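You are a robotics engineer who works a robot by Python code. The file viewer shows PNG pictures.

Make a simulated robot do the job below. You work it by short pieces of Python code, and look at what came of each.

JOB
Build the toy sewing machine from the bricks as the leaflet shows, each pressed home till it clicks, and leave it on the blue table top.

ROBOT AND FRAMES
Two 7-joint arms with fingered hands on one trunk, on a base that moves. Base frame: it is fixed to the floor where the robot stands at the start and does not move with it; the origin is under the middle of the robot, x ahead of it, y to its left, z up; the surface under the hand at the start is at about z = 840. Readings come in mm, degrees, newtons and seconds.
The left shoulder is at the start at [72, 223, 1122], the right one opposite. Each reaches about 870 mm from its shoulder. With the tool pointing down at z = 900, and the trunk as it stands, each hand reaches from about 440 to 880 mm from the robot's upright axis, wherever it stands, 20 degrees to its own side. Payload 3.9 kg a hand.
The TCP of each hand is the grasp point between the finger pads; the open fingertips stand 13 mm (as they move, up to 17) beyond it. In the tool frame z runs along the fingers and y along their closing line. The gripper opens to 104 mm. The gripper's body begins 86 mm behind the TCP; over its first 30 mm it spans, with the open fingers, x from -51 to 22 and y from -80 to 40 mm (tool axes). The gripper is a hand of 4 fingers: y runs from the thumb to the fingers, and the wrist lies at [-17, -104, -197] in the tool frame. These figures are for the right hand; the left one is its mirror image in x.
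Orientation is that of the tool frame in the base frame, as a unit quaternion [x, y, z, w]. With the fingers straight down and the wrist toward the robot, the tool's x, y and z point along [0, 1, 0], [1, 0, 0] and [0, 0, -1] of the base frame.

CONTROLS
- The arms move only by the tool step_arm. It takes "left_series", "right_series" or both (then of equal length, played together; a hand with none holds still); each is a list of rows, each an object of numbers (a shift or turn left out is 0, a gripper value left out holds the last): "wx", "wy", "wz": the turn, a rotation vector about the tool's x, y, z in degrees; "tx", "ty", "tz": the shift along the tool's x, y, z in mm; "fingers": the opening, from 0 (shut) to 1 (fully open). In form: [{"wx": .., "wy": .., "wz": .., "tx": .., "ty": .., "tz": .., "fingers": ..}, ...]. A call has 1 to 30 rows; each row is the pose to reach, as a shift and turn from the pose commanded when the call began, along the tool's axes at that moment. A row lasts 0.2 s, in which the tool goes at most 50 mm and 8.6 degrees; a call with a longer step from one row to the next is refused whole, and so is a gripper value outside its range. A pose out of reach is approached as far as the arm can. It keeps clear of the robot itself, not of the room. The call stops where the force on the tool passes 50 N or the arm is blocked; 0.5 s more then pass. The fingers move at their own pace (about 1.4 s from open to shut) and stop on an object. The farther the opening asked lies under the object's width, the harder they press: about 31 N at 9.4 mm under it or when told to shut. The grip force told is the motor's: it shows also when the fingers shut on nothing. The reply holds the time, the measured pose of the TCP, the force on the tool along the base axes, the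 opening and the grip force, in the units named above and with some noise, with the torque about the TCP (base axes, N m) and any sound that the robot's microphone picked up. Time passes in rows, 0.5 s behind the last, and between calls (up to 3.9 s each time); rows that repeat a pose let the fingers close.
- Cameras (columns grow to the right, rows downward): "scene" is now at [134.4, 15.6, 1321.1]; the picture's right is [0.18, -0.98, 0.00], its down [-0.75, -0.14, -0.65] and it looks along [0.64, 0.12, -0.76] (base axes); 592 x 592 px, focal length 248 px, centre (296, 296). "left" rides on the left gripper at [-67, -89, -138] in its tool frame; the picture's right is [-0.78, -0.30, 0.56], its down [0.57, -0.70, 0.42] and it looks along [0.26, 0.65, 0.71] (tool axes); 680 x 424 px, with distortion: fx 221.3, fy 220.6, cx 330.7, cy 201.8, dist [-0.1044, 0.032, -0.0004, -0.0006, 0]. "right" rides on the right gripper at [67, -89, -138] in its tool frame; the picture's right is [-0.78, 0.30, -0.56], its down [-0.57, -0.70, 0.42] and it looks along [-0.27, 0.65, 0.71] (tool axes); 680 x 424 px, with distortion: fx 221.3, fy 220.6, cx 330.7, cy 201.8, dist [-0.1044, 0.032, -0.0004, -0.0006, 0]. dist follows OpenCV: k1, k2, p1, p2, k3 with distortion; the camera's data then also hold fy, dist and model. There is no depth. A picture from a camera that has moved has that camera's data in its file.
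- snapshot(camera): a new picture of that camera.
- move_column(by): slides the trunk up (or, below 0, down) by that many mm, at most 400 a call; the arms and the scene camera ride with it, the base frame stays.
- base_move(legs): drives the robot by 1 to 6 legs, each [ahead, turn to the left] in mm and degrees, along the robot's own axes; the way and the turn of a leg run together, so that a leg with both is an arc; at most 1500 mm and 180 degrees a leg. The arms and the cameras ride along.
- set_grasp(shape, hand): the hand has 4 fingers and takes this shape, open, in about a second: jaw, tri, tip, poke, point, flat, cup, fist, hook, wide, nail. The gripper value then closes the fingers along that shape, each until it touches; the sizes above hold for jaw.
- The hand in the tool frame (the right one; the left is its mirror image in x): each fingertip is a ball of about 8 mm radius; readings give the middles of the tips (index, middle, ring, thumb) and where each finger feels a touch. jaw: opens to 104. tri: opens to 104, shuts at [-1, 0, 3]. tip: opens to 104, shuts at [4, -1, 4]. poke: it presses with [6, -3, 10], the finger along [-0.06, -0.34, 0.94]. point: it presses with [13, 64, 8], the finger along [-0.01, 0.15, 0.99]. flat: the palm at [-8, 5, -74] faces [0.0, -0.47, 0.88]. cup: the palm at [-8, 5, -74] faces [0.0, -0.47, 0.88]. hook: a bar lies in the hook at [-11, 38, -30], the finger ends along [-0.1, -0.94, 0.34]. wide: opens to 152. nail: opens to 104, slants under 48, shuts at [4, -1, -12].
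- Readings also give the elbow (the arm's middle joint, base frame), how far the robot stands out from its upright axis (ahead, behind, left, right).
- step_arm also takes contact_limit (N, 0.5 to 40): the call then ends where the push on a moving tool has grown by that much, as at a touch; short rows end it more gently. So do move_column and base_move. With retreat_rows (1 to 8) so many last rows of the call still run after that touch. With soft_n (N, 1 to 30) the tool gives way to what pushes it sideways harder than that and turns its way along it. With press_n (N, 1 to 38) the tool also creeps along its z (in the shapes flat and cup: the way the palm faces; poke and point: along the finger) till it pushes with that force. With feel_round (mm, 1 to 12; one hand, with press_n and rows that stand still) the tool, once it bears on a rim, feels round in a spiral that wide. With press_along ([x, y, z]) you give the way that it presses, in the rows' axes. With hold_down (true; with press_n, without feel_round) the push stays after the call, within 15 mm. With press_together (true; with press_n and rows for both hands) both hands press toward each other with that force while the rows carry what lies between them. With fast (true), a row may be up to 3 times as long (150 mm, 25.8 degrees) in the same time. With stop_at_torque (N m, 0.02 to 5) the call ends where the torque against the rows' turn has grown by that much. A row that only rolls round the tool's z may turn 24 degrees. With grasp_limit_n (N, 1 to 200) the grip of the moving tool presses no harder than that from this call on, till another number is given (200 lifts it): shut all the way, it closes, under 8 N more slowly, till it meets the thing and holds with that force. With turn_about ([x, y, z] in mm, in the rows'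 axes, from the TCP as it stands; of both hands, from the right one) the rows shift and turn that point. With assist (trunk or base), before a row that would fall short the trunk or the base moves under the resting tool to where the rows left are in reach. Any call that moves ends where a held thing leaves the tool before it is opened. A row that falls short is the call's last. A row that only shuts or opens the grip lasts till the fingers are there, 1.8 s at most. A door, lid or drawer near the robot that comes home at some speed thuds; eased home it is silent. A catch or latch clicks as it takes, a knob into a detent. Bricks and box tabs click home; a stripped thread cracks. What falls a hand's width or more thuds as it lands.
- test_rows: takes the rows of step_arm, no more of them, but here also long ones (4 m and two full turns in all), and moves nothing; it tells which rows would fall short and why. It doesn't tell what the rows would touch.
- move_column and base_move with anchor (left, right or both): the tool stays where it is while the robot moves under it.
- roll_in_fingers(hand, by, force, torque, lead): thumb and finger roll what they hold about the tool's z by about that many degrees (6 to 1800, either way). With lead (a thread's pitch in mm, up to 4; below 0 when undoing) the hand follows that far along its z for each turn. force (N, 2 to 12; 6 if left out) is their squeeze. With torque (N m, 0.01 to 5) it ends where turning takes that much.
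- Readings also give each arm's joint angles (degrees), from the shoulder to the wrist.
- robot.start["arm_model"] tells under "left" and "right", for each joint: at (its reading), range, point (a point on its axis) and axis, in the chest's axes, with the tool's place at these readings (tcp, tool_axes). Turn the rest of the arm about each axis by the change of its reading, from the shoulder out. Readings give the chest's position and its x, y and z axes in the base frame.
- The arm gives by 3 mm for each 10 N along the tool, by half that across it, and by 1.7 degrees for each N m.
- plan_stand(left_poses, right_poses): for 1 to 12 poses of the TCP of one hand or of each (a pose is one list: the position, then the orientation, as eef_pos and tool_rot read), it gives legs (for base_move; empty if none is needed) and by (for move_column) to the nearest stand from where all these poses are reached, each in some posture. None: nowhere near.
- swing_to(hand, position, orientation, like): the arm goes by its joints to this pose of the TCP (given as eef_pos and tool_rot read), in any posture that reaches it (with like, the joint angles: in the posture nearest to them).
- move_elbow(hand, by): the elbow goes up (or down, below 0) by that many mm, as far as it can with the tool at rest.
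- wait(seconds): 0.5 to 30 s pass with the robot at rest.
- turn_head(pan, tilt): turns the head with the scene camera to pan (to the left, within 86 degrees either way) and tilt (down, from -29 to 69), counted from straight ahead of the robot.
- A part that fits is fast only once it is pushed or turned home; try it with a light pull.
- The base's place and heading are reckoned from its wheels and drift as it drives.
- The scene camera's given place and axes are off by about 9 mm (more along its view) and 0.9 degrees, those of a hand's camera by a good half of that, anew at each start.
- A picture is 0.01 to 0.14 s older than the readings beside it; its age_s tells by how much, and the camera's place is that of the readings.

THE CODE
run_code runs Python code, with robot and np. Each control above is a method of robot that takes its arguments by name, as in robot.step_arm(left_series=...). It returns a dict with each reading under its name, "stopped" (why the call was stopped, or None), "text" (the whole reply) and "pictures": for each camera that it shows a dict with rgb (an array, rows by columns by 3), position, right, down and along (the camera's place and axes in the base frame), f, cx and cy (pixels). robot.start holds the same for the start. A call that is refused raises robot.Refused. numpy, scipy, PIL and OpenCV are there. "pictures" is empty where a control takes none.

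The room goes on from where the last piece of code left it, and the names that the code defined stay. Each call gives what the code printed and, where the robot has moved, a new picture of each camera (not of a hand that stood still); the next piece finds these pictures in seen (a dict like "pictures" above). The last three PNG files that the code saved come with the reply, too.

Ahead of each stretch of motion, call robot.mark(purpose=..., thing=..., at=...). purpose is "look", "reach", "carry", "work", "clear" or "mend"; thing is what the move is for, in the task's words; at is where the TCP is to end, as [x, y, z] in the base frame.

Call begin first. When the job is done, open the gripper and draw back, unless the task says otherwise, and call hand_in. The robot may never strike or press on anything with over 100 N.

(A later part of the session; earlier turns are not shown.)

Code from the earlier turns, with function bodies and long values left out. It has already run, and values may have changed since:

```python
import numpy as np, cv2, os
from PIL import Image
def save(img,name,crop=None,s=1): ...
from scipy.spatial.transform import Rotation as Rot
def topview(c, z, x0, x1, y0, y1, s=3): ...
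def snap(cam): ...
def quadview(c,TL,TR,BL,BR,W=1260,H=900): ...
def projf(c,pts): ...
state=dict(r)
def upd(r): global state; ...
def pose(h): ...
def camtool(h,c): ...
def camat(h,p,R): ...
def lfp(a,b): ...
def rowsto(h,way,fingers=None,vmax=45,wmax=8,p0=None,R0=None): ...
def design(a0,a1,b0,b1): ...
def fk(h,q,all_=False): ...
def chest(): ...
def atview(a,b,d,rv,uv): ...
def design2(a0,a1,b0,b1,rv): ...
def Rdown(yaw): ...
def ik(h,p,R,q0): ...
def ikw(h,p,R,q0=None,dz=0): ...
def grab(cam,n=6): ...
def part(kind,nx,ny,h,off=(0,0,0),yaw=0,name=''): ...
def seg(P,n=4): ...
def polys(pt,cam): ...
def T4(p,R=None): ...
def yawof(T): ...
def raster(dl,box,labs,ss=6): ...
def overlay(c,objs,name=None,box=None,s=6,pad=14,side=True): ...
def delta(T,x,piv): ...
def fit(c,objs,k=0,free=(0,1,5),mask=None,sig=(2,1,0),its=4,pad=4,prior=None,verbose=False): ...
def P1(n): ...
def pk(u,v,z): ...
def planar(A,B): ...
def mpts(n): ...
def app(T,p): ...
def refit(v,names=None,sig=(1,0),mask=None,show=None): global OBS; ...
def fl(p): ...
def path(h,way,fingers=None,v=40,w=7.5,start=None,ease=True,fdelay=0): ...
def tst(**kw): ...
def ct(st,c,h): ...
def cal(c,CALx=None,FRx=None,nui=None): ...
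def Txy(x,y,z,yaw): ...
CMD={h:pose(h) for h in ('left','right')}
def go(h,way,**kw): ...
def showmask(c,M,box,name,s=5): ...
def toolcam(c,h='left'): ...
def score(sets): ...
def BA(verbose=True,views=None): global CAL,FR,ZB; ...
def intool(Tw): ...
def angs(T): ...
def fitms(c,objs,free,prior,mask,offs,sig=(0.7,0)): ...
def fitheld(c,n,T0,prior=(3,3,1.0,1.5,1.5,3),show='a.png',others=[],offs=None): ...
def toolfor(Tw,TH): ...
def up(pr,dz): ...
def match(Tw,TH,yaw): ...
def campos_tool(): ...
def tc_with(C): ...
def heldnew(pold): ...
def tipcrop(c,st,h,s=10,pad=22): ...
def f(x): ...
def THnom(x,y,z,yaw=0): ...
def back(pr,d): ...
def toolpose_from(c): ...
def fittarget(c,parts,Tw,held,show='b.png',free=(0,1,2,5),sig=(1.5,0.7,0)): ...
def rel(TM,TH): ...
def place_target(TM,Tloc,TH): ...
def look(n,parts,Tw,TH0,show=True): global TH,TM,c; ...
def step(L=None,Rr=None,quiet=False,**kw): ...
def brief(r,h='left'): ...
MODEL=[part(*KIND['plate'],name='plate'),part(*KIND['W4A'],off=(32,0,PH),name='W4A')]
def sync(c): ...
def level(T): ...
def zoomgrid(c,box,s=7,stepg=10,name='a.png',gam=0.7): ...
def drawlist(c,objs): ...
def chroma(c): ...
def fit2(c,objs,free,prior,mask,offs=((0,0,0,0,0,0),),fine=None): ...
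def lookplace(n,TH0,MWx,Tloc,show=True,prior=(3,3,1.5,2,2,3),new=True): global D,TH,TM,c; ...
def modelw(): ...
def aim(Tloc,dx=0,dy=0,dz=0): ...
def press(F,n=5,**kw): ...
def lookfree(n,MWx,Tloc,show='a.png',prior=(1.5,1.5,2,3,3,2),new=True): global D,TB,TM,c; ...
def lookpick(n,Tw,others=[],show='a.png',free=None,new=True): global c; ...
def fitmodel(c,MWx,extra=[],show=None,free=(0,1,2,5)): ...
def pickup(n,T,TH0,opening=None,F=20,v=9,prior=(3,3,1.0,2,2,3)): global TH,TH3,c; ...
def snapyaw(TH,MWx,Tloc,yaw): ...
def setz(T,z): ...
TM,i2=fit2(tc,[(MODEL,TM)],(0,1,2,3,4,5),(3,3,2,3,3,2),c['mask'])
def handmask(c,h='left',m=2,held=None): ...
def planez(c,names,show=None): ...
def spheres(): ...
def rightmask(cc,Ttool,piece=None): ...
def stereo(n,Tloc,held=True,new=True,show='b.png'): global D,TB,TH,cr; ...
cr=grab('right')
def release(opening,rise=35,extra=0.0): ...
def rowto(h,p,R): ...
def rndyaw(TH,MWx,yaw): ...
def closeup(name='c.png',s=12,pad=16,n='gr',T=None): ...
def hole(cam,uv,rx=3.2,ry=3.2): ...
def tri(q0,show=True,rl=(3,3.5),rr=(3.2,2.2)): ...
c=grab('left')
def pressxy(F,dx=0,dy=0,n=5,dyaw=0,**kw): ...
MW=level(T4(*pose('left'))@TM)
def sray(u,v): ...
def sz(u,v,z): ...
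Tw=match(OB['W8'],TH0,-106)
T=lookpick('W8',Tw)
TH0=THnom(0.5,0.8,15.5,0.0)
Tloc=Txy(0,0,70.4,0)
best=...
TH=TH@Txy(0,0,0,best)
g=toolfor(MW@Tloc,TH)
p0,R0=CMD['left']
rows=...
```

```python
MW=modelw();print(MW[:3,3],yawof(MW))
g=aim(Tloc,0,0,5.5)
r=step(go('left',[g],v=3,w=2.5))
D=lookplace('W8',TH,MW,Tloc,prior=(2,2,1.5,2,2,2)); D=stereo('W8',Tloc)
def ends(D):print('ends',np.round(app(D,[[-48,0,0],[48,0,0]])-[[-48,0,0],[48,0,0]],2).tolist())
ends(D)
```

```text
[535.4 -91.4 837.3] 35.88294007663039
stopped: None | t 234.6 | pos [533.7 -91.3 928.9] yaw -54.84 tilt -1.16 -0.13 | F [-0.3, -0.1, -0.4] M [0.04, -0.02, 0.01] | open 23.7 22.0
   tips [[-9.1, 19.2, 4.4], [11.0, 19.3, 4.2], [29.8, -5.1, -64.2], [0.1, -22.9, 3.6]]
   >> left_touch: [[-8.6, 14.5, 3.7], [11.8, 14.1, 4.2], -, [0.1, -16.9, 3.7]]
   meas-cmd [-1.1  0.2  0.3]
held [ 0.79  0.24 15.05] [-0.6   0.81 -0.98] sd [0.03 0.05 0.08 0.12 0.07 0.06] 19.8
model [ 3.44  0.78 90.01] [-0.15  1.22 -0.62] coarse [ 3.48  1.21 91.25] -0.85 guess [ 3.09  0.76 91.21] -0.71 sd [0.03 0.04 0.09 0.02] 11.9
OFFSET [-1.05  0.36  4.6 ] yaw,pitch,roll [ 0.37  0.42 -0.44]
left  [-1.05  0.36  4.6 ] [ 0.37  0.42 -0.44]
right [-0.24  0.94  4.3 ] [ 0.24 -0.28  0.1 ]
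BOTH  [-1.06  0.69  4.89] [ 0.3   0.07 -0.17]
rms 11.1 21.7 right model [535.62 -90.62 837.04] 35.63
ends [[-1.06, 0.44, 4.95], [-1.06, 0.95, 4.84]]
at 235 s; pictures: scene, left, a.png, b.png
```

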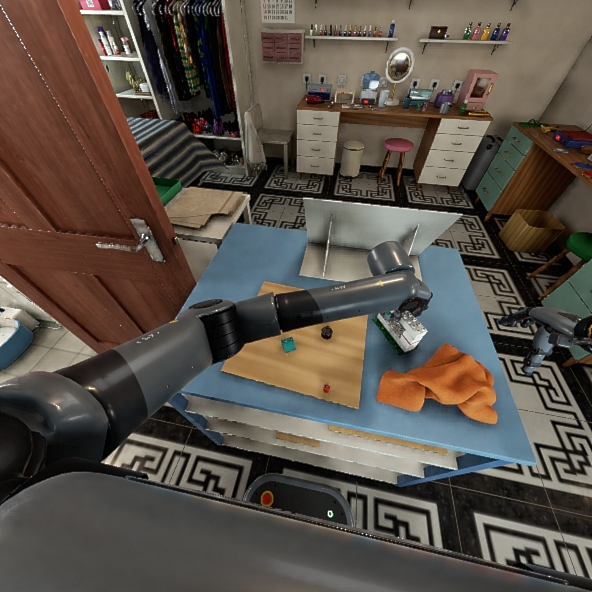

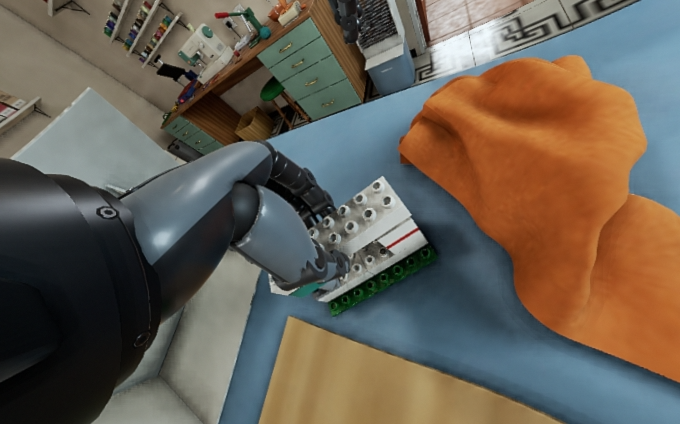

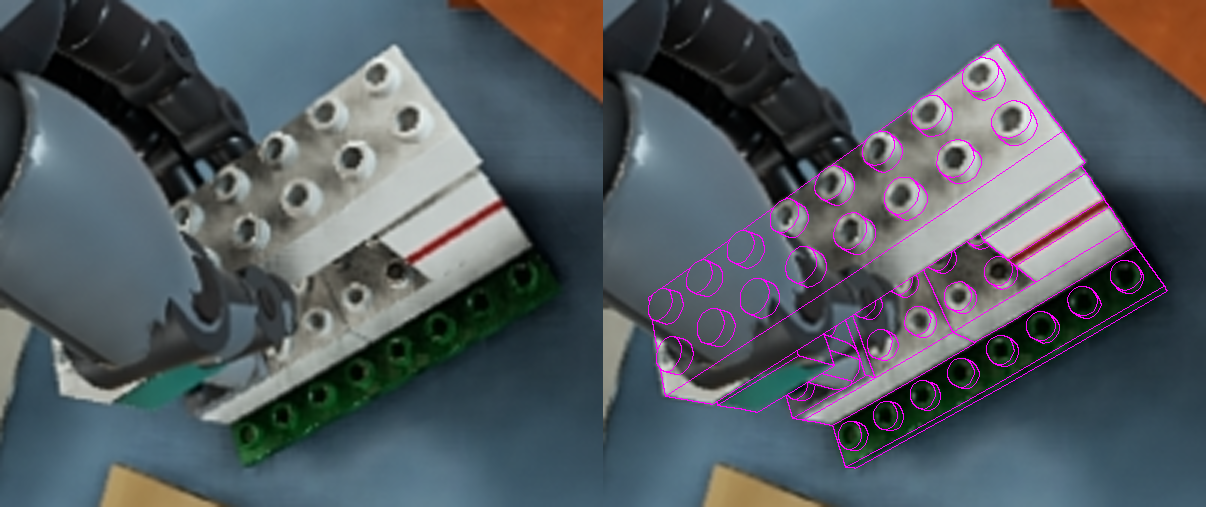

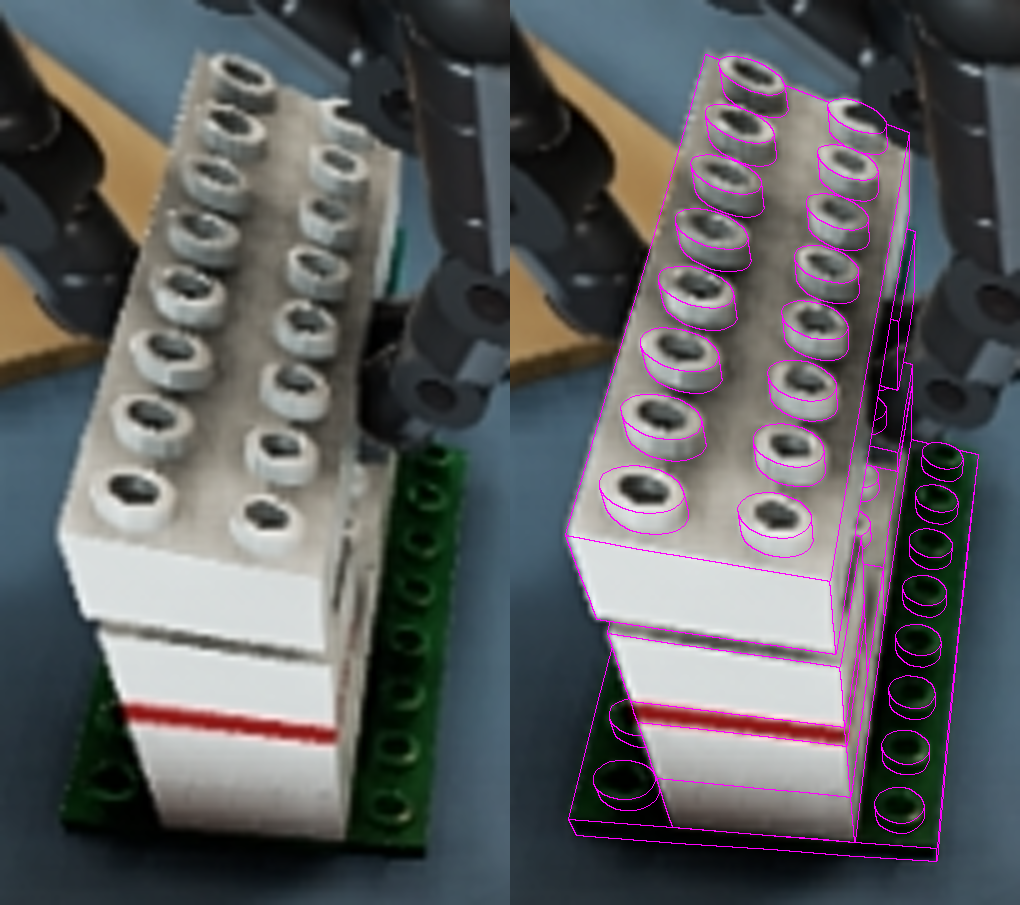

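```python
def nudge(dx,dy,dz=0,dyaw=0,n=1):
    R=CMD['left'][1];d=R.inv().apply(MW[:3,:3]@[dx,dy,dz]);w=R.inv().apply([0,0,dyaw])
    return step([dict(tx=float(d[0]),ty=float(d[1]),tz=float(d[2]),wx=float(w[0]),wy=float(w[1]),wz=float(w[2]))]*n)
r=nudge(0.9,-0.7,-0.2,-0.25)
D=lookplace('W8',TH,MW,Tloc,prior=(2,2,1.5,2,2,2)); D=stereo('W8',Tloc);ends(D)
```

```text
stopped: None | t 235.1 | pos [535.5 -90.9 928. ] yaw -55.31 tilt -1.27 -0.16 | F [0.0, 0.1, -0.5] M [-0.01, -0.03, 0.02] | open 23.7 22.6
   tips [[-9.1, 19.2, 4.4], [11.0, 19.3, 4.2], [29.8, -5.1, -64.2], [0.1, -22.9, 3.6]]
   >> left_touch: [[-8.7, 15.2, 4.1], [10.7, 14.3, 3.5], -, [-0.3, -17.1, 3.3]]
   meas-cmd [ 0.2  0.7 -0.4]
held [ 0.83  0.23 15.12] [-0.27  0.95 -1.02] sd [0.04 0.06 0.08 0.1  0.08 0.06] 19.5
model [ 2.43  0.62 90.11] [-0.23  1.27 -1.25] coarse [ 2.15  0.55 90.83] -1.64 guess [ 1.92 -0.   90.64] -1.19 sd [0.02 0.03 0.07 0.02] 12.4
OFFSET [0.06 0.11 4.61] yaw,pitch,roll [-0.23  0.32 -0.05]
left  [0.06 0.11 4.61] [-0.23  0.32 -0.05]
right [0.29 0.5  4.58] [-0.28 -0.3   0.23]
BOTH  [0.02 0.37 4.8 ] [-0.26  0.01  0.09]
rms 10.8 21.8 right model [535.61 -90.52 836.77] 35.64
ends [[0.02, 0.58, 4.81], [0.02, 0.15, 4.79]]
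at 235 s; pictures: scene, a.png, b.png
```

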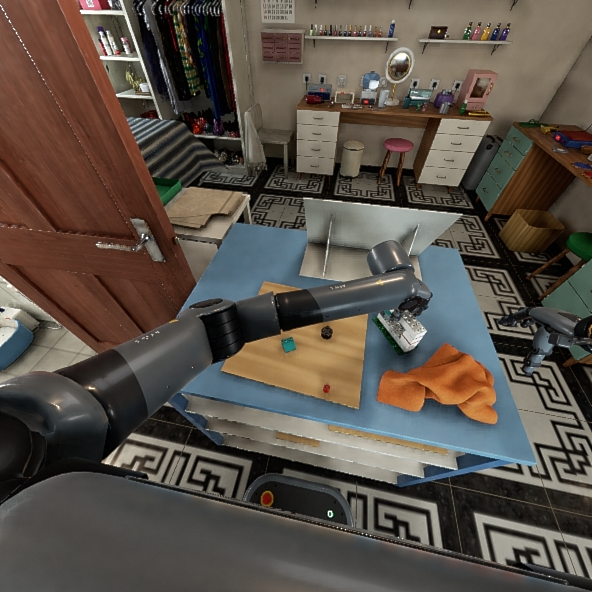

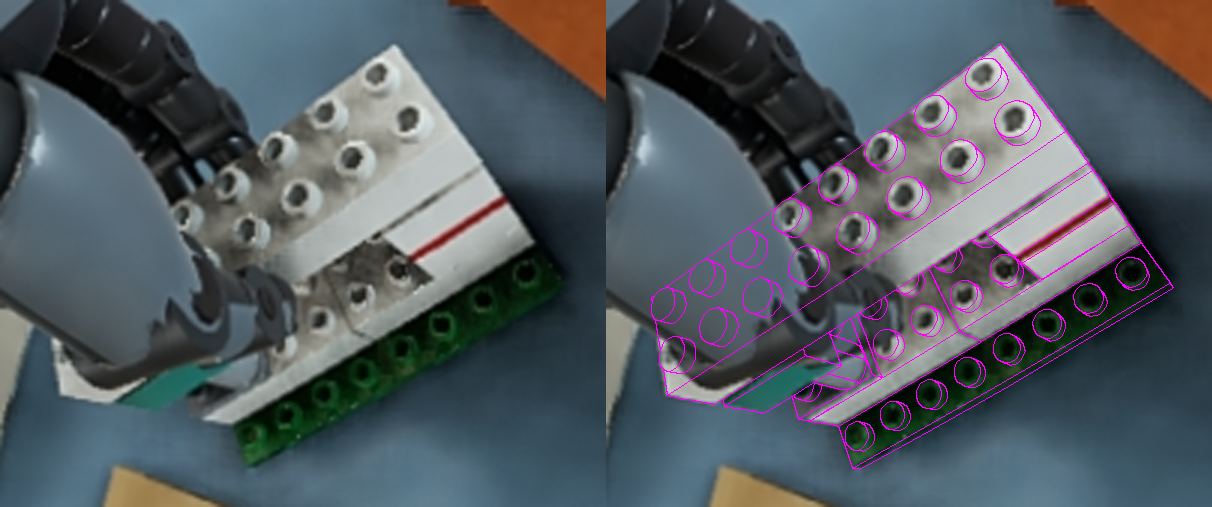

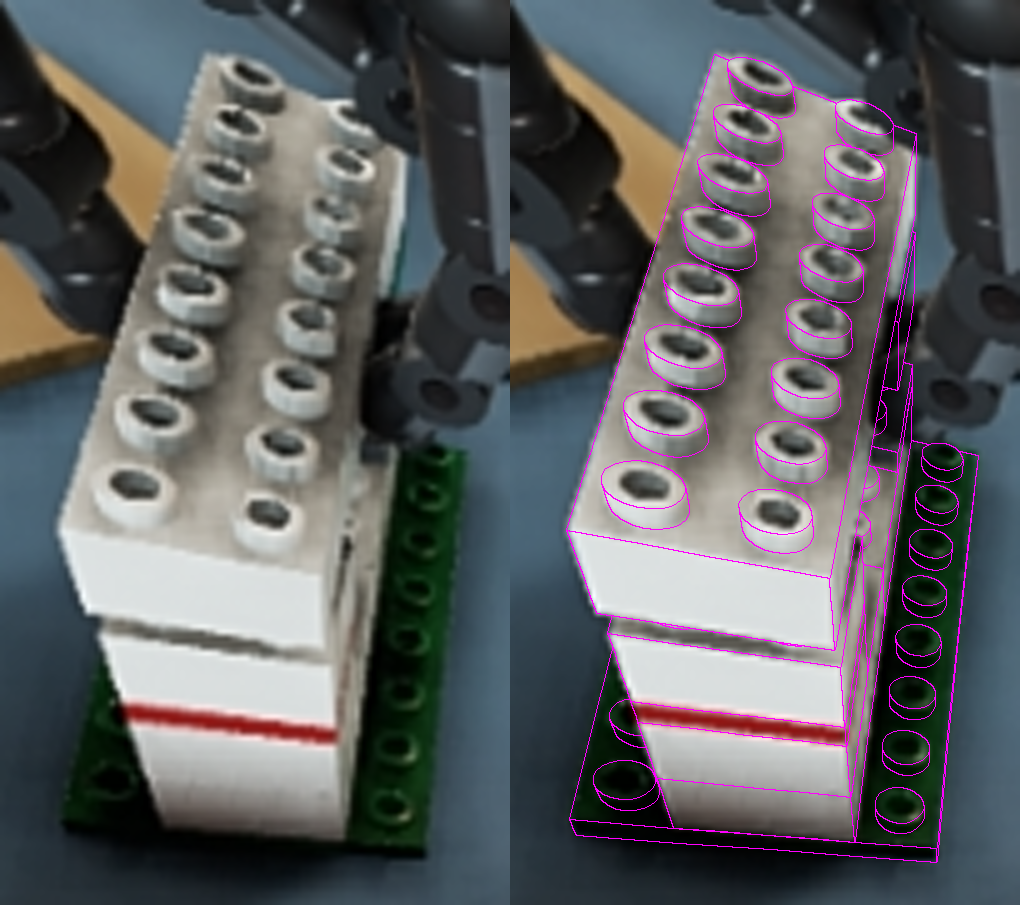

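```python
robot.mark(purpose='work',thing='white 2x8 brick',at=fl(pose('left')[0]-[0,0,4.8]))
r=pressxy(5,0,-0.4,4,dyaw=0.15)
D=lookplace('W8',TH,MW,Tloc,prior=(2,2,1.5,2,2,2)); D=stereo('W8',Tloc);ends(D)
```

```text
stopped: None | t 236.1 | pos [534.3 -92.  927.3] yaw -55.20 tilt -1.16 -0.12 | F [-1.3, 2.1, 5.0] M [0.03, -0.02, 0.05] | open 23.6 22.2
   tips [[-9.1, 19.2, 4.4], [11.0, 19.3, 4.2], [29.8, -5.1, -64.2], [0.1, -22.9, 3.6]]
   >> left_mean force: [-0.11, 0.74, 4.03]
   >> left_touch: [[-8.7, 13.6, 3.2], [10.7, 14.3, 3.7], -, [-0.1, -17.3, 2.7]]
   meas-cmd [-1.6 -0.1  2.7]
held [ 1.04  0.3  14.93] [-0.28  1.65 -1.02] sd [0.03 0.06 0.08 0.12 0.08 0.06] 20.6
model [ 2.29 -0.33 88.47] [-0.1   1.2  -1.07] coarse [ 2.06 -0.23 89.09] -1.26 guess [ 2.42 -0.94 89.52] -1.18 sd [0.02 0.03 0.07 0.02] 12.6
OFFSET [ 0.28 -0.76  3.15] yaw,pitch,roll [-0.05 -0.45 -0.19]
left  [ 0.28 -0.76  3.15] [-0.05 -0.45 -0.19]
right [ 0.81 -0.14  2.96] [-0.25 -0.96  0.36]
BOTH  [ 0.2  -0.38  3.46] [-0.15 -0.7   0.09]
rms 10.3 20.9 right model [535.41 -91.07 837.01] 35.51
ends [[0.2, -0.26, 2.87], [0.19, -0.5, 4.05]]
at 236 s; pictures: scene, a.png, b.png
```

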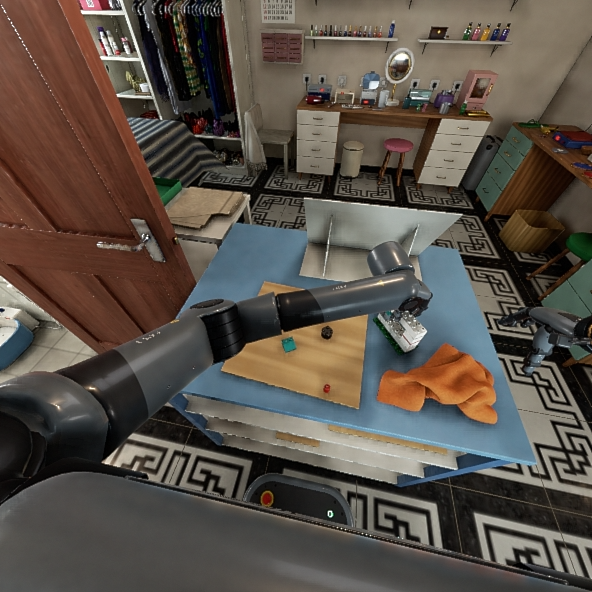

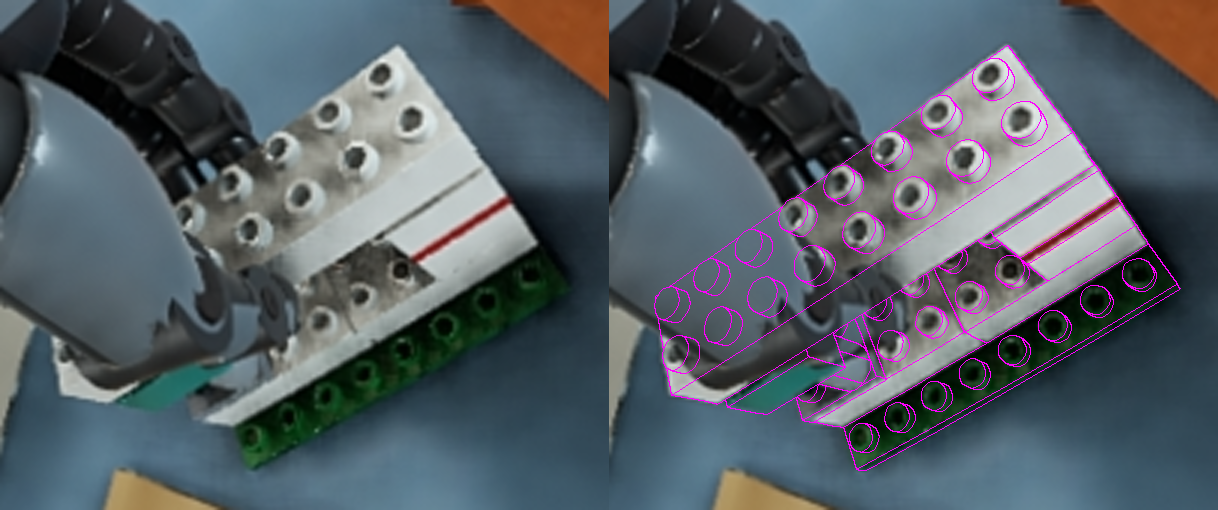

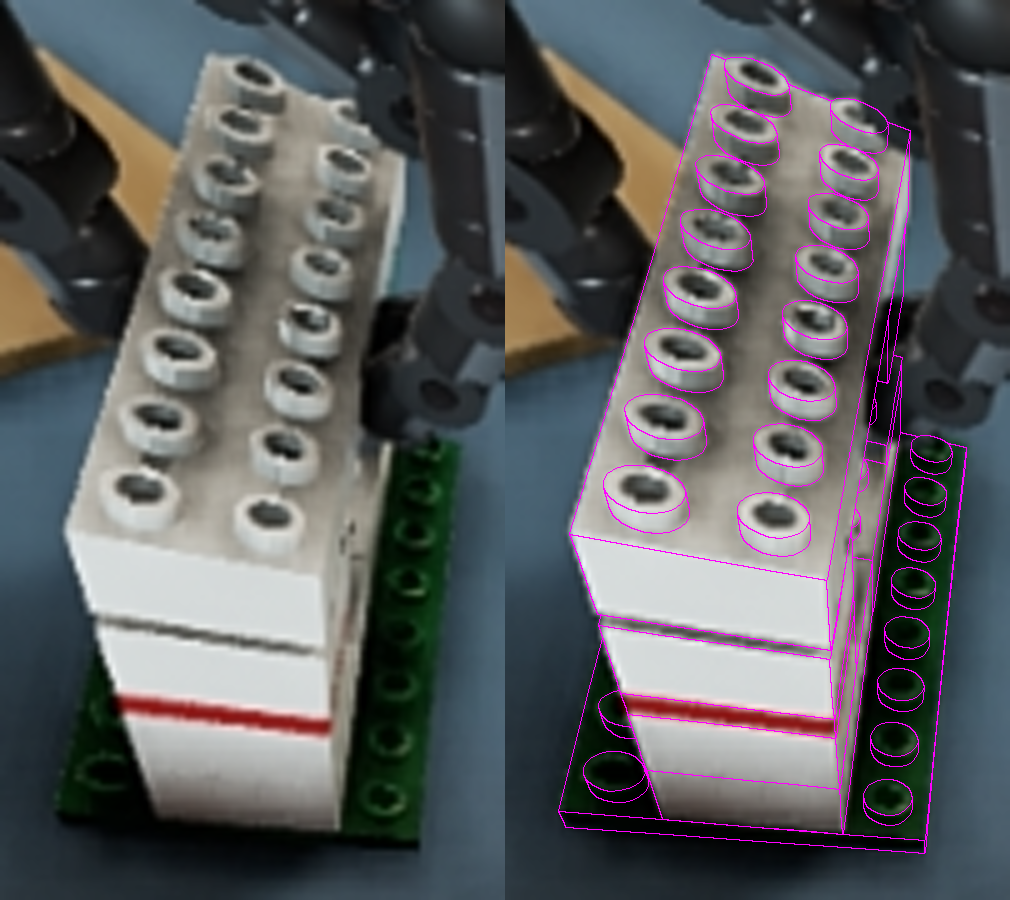

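```python
tc=toolcam(c)
rest=[p for p in MODEL if p['name']!='teal']
Tt0=TM@Txy(48,0,51.2,0)
for free,pr in (((0,1),(2,2,1,1,1,1)),((0,1,5),(2,2,1,1,1,2)),((0,1,3,4,5),(2,2,1,2,2,2))):
    Tt,info=fit(tc,[(P1('teal'),Tt0),(rest,TM),(P1('W8'),TH)],free=free,mask=c['mask'],sig=(0.5,0),prior=pr,its=8)
    X=np.linalg.inv(Tt0)@Tt;print(free,np.round(X[:3,3],2),np.round(Rot.from_matrix(X[:3,:3]).as_euler('ZYX',degrees=True),2),'top',np.round(app(X,[0,0,21])[0],2),np.round(info['sd'],2),round(info['rms'],1))
o=overlay(tc,[(MODEL,TM),(P1('W8'),TH)],None,box=(262,255,345,312),s=16,side=False)
a=cv2.resize(c['rgb'][255:312,262:345],None,fx=16,fy=16,interpolation=cv2.INTER_CUBIC)
Image.fromarray(o).save('a.png');Image.fromarray(a).save('b.png')
save(cr['rgb'],'c.png',(150,10,200,110),11)
```

```text
(0, 1) [ 0.3 -0.7 -0. ] [ 0.  0. -0.] top [ 0.3 -0.7 21. ] [0.2 0.1] 7.4
(0, 1, 5) [ 0.3 -0.8 -0. ] [-0.8  0.  -0. ] top [ 0.3 -0.8 21. ] [0.2 0.1 0.6] 7.3
(0, 1, 3, 4, 5) [ 0.3 -0.7 -0. ] [ 0.2 -0.6  0.8] top [ 0.1 -0.9 21. ] [0.2 0.1 0.9 1.5 0.9] 7.4
at 236 s; pictures: a.png, b.png, c.png
```

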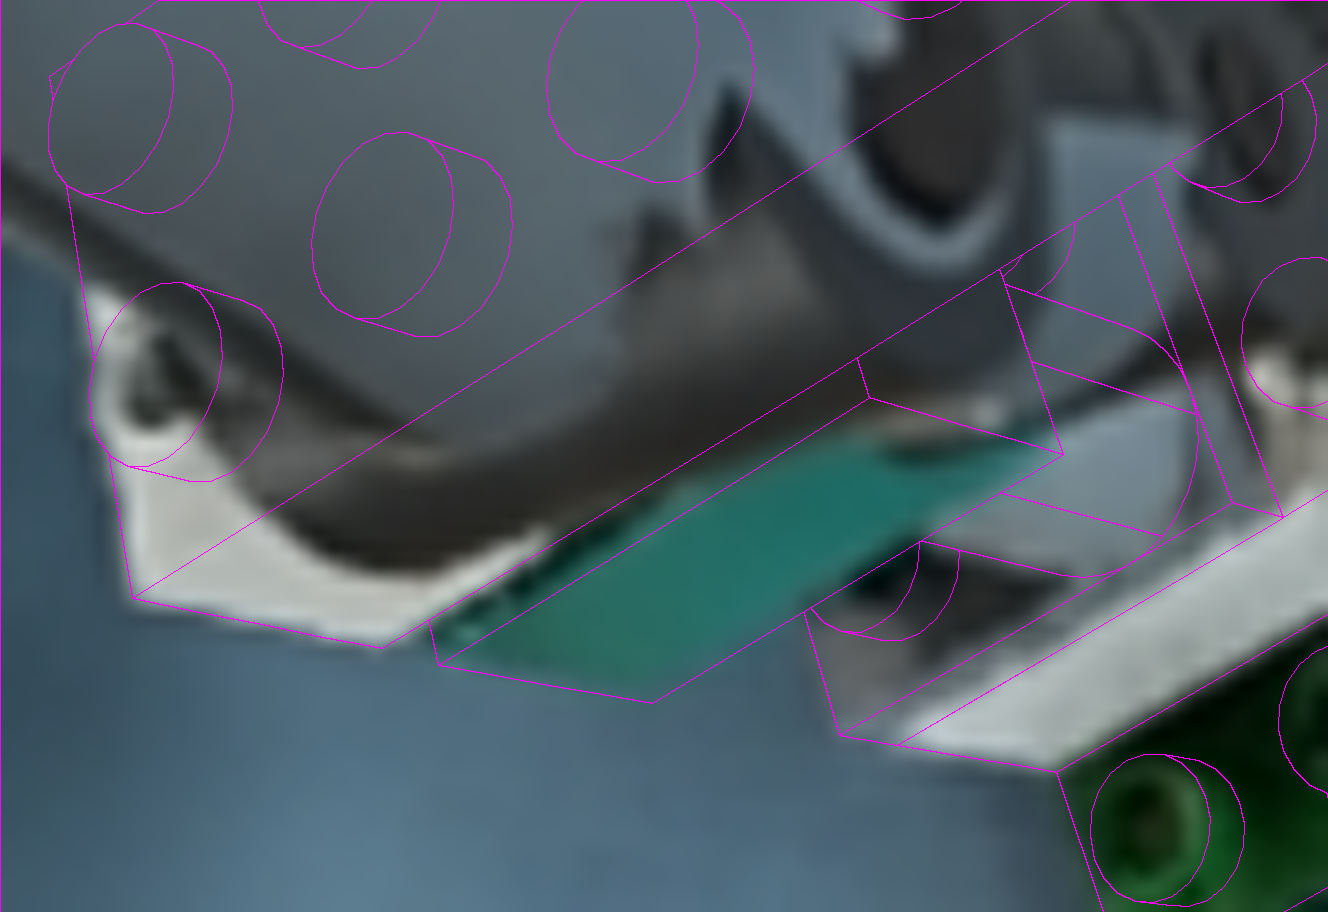

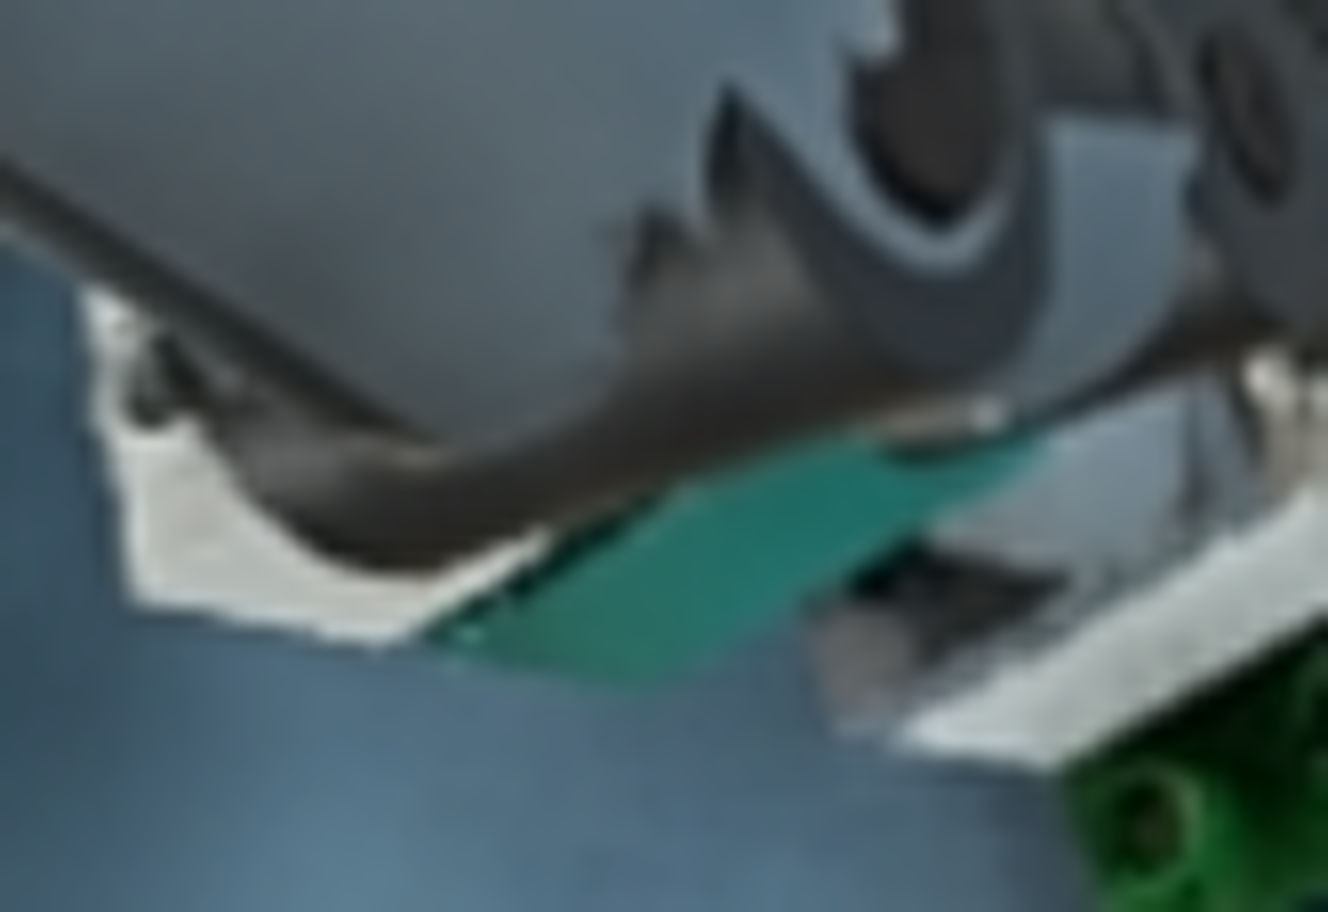

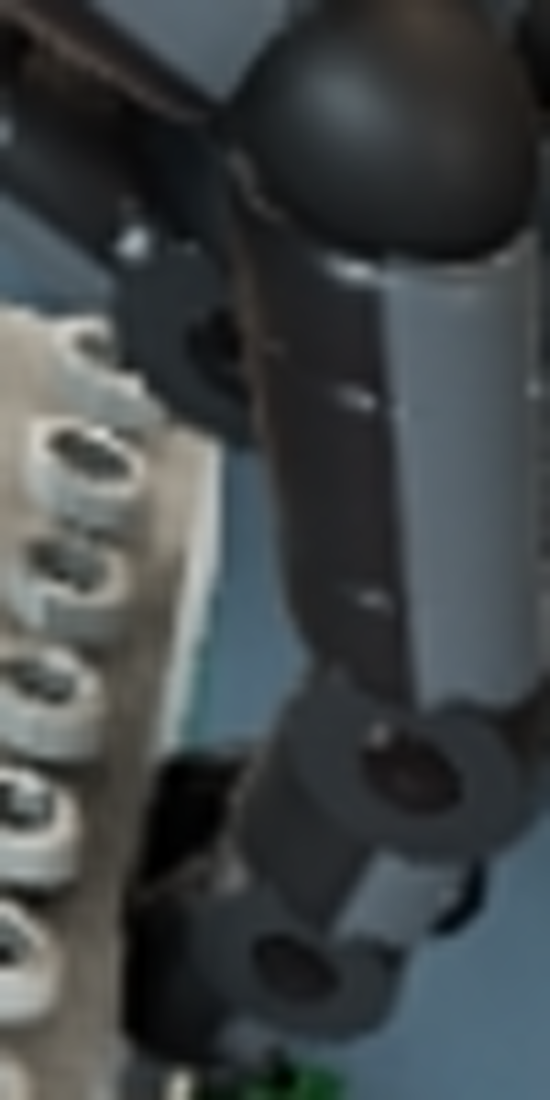

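```python
r=pressxy(1.5,-0.1,0.55,4,dyaw=0.15)
D=lookplace('W8',TH,MW,Tloc,prior=(2,2,1.5,2,2,2)); D=stereo('W8',Tloc);ends(D)
```

```text
stopped: None | t 237.1 | pos [533.9 -91.7 926.8] yaw -54.83 tilt -1.20 -0.02 | F [-0.6, -0.1, 1.6] M [0.0, -0.02, -0.04] | open 23.1 22.3
   tips [[-9.4, 19.5, 4.0], [11.0, 19.3, 4.2], [30.1, -4.0, -63.7], [-0.2, -22.3, 2.6]]
   >> left_mean force: [0.5, 0.2, 2.1]
   >> left_touch: [[-9.3, 15.0, 4.2], [11.6, 14.3, 4.4], -, [0.8, -16.8, 2.7]]
   meas-cmd [-1.6 -0.2  0.9]
held [ 0.86  0.39 15.11] [-0.25  1.44 -1.01] sd [0.03 0.06 0.08 0.08 0.08 0.05] 19.8
model [ 1.98 -0.24 88.46] [-0.07  1.1  -1.1 ] coarse [ 1.74 -0.22 88.61] -1.12 guess [ 2.84 -0.25 88.94] -0.74 sd [0.03 0.03 0.07 0.02] 12.3
OFFSET [ 0.27 -0.72  2.96] yaw,pitch,roll [-0.08 -0.34 -0.18]
left  [ 0.27 -0.72  2.96] [-0.08 -0.34 -0.18]
right [ 0.5  -0.24  3.51] [-0.25 -1.17  0.46]
BOTH  [ 0.24 -0.32  3.5 ] [-0.16 -0.75  0.14]
rms 10.5 21.8 right model [534.64 -90.72 836.37] 36.02
ends [[0.25, -0.18, 2.87], [0.24, -0.45, 4.14]]
at 237 s; pictures: scene, a.png, b.png
```

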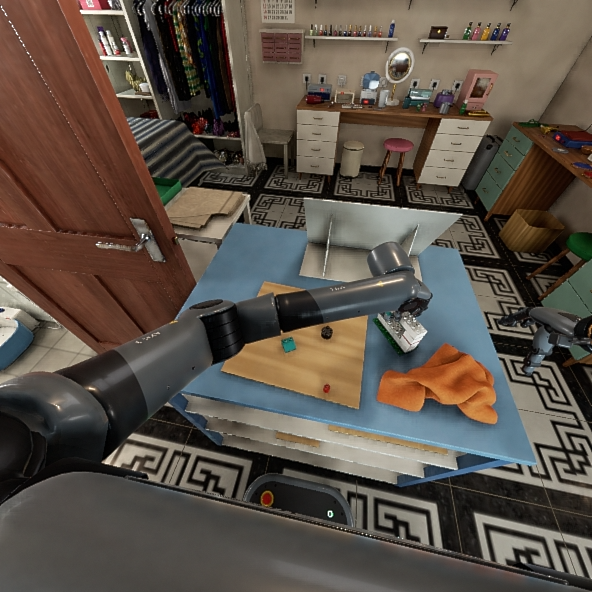

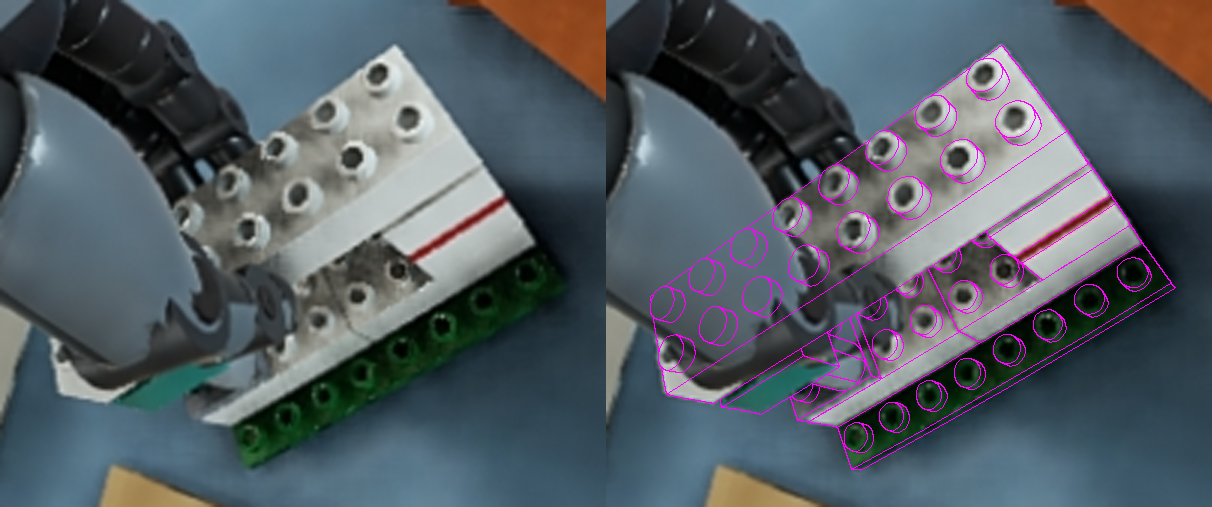

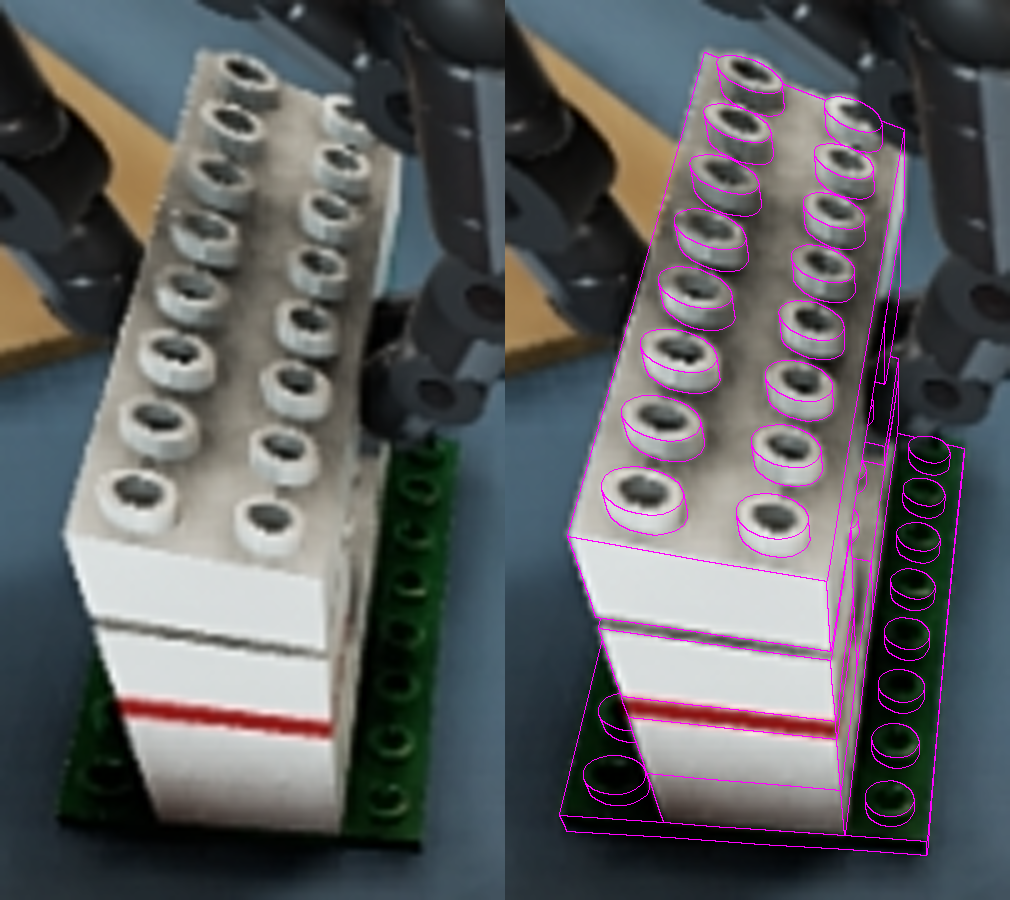

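```python
r=pressxy(24,0,0,6,grasp_limit_n=30)
D=lookplace('W8',TH,MW,Tloc,prior=(2,2,1.5,2,2,2)); D=stereo('W8',Tloc);ends(D)
```

```text
stopped: None | t 238.6 | pos [534.2 -93.3 922.4] yaw -54.83 tilt -1.12 0.49 | F [-0.2, 2.1, 21.5] M [0.1, 0.05, 0.02] | open 23.3 29.7
   tips [[-8.0, 18.4, 3.9], [10.7, 18.8, 2.8], [30.1, -4.0, -63.7], [-0.2, -22.3, 2.6]]
   >> left_mean force: [0.53, 1.51, 15.89]
   >> left_touch: [[-9.7, 13.7, 2.8], [10.7, 13.8, 2.8], -, [1.0, -17.1, 2.4]]
   meas-cmd [-0.5 -1.  11.6]
held [ 1.19  0.17 13.74] [ 0.16  1.58 -0.97] sd [0.03 0.06 0.07 0.11 0.07 0.05] 18.9
model [ 2.15 -1.19 84.05] [ 0.47  1.05 -1.19] coarse [ 1.85 -0.87 84.35] -1.05 guess [ 3.03 -2.   84.09] -0.77 sd [0.02 0.03 0.07 0.02] 11.5
OFFSET [ 0.31 -0.78 -0.07] yaw,pitch,roll [-0.21 -0.53 -0.32]
left  [ 0.31 -0.78 -0.07] [-0.21 -0.53 -0.32]
right [ 0.61 -0.19  0.23] [-0.38 -1.22  0.13]
BOTH  [ 0.2  -0.32  0.46] [-0.3  -0.87 -0.09]
rms 10.0 20.8 right model [535.07 -92.87 836.95] 36.03
ends [[0.21, -0.07, -0.27], [0.2, -0.57, 1.19]]
at 239 s; pictures: scene, left, a.png, b.png
```

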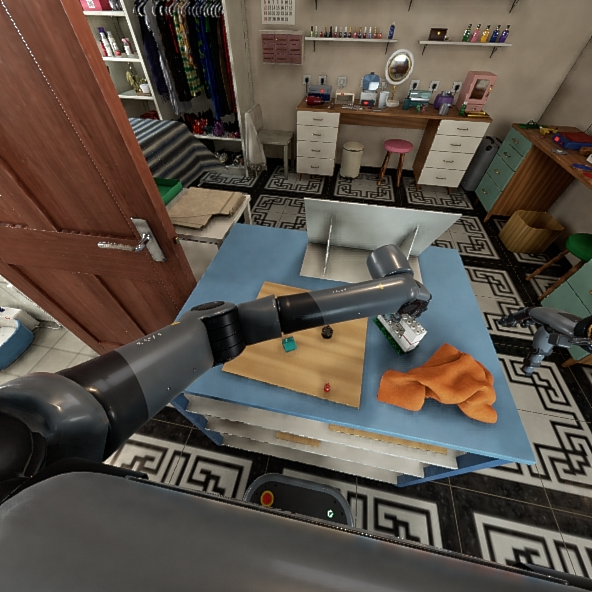

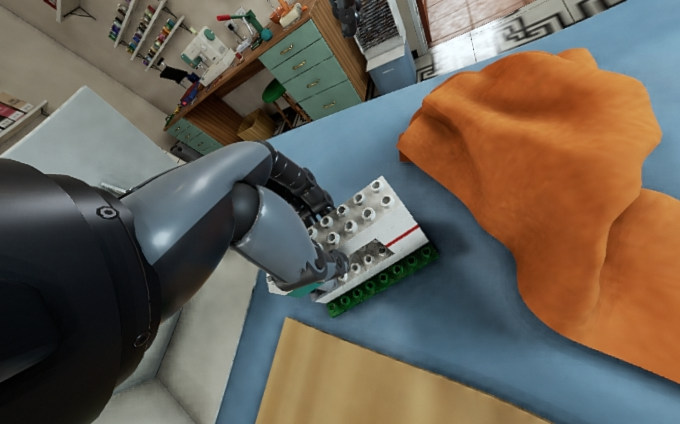

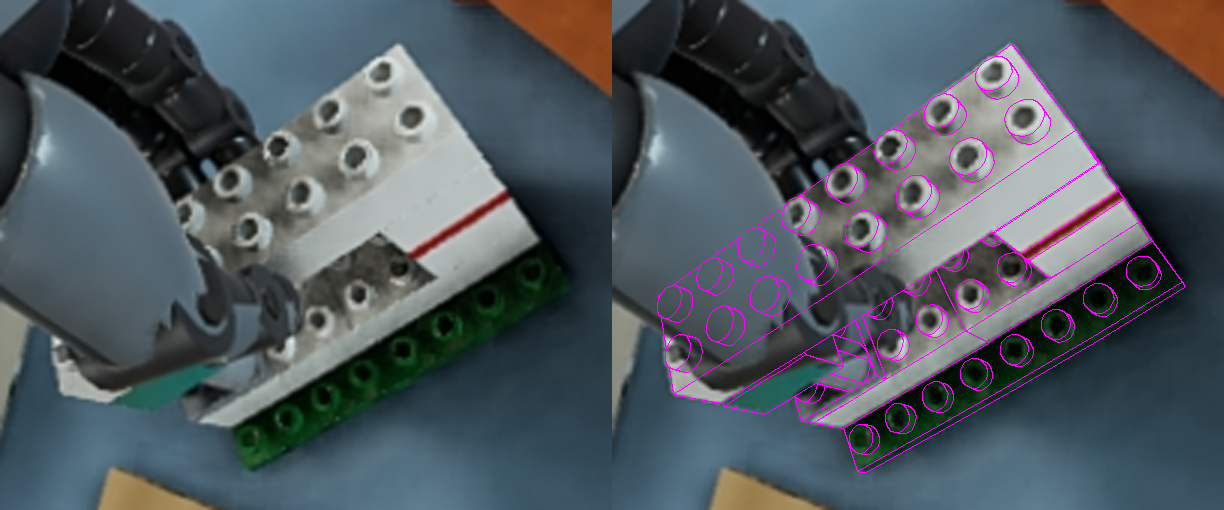

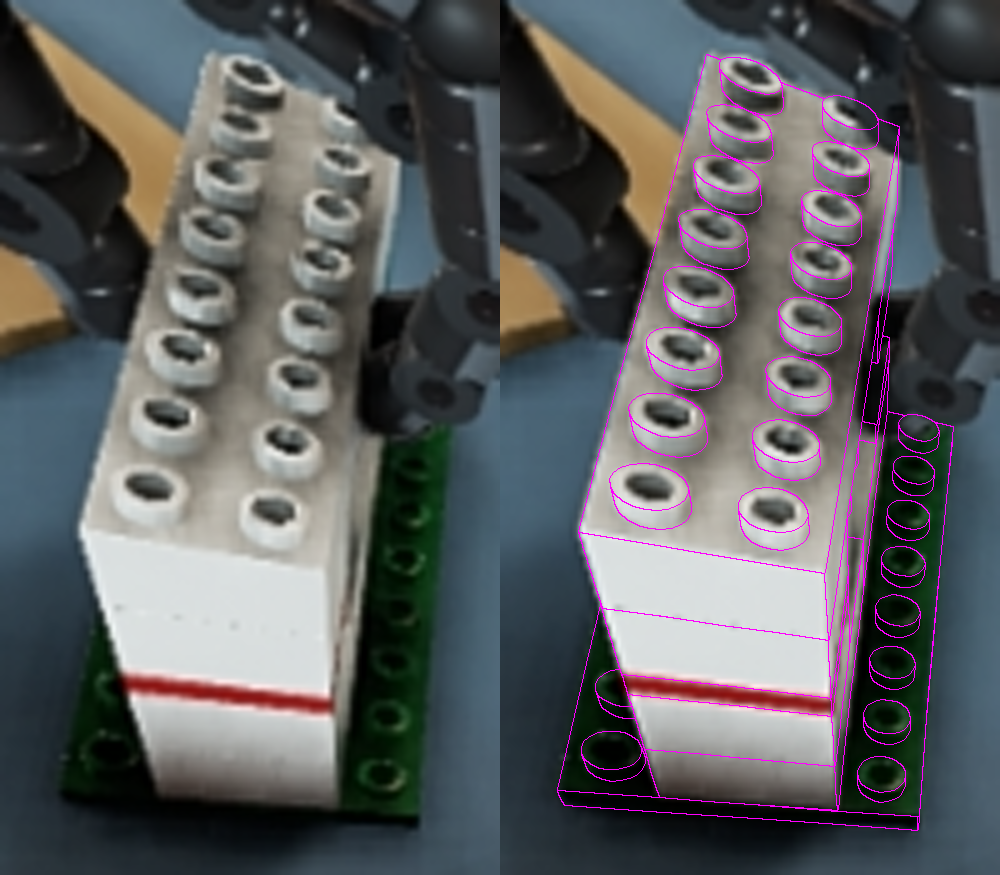

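```python
r=pressxy(35,0,0,6,grasp_limit_n=200)
D=lookplace('W8',TH,MW,Tloc,prior=(2,2,1.5,2,2,2)); D=stereo('W8',Tloc);ends(D)
```

```text
stopped: None | t 239.9 | pos [533.5 -92.2 919.5] yaw -54.94 tilt -0.71 1.10 | F [2.4, 2.5, 32.7] M [0.04, -0.01, 0.03] | open 24.8 31.1
   tips [[-8.4, 18.0, 3.4], [10.7, 18.3, 2.0], [30.1, -4.0, -63.7], [1.3, -22.7, 2.2]]
   >> left_mean force: [0.68, 2.7, 29.88]
   >> left_touch: [[-8.4, 13.9, 3.0], [11.4, 13.6, 1.6], -, [1.0, -17.4, 2.3]]
   meas-cmd [-1.2  0.1 17.7]
held [ 1.3  -0.87 10.72] [ 0.66  1.23 -0.93] sd [0.03 0.05 0.08 0.12 0.06 0.05] 19.8
model [ 2.03 -2.88 81.22] [ 1.05  0.75 -1.2 ] coarse [ 1.77 -2.55 81.75] -1.15 guess [ 3.45 -2.12 81.74] -0.86 sd [0.02 0.03 0.07 0.02] 11.7
OFFSET [ 0.16 -0.71  0.13] yaw,pitch,roll [-0.26 -0.49 -0.4 ]
left  [ 0.16 -0.71  0.13] [-0.26 -0.49 -0.4 ]
right [ 0.39 -0.25  0.66] [-0.31 -1.2   0.16]
BOTH  [ 0.12 -0.32  0.66] [-0.29 -0.84 -0.12]
rms 9.2 20.2 right model [535.79 -90.63 836.97] 36.0
ends [[0.13, -0.07, -0.05], [0.12, -0.56, 1.37]]
at 240 s; pictures: scene, a.png, b.png
```

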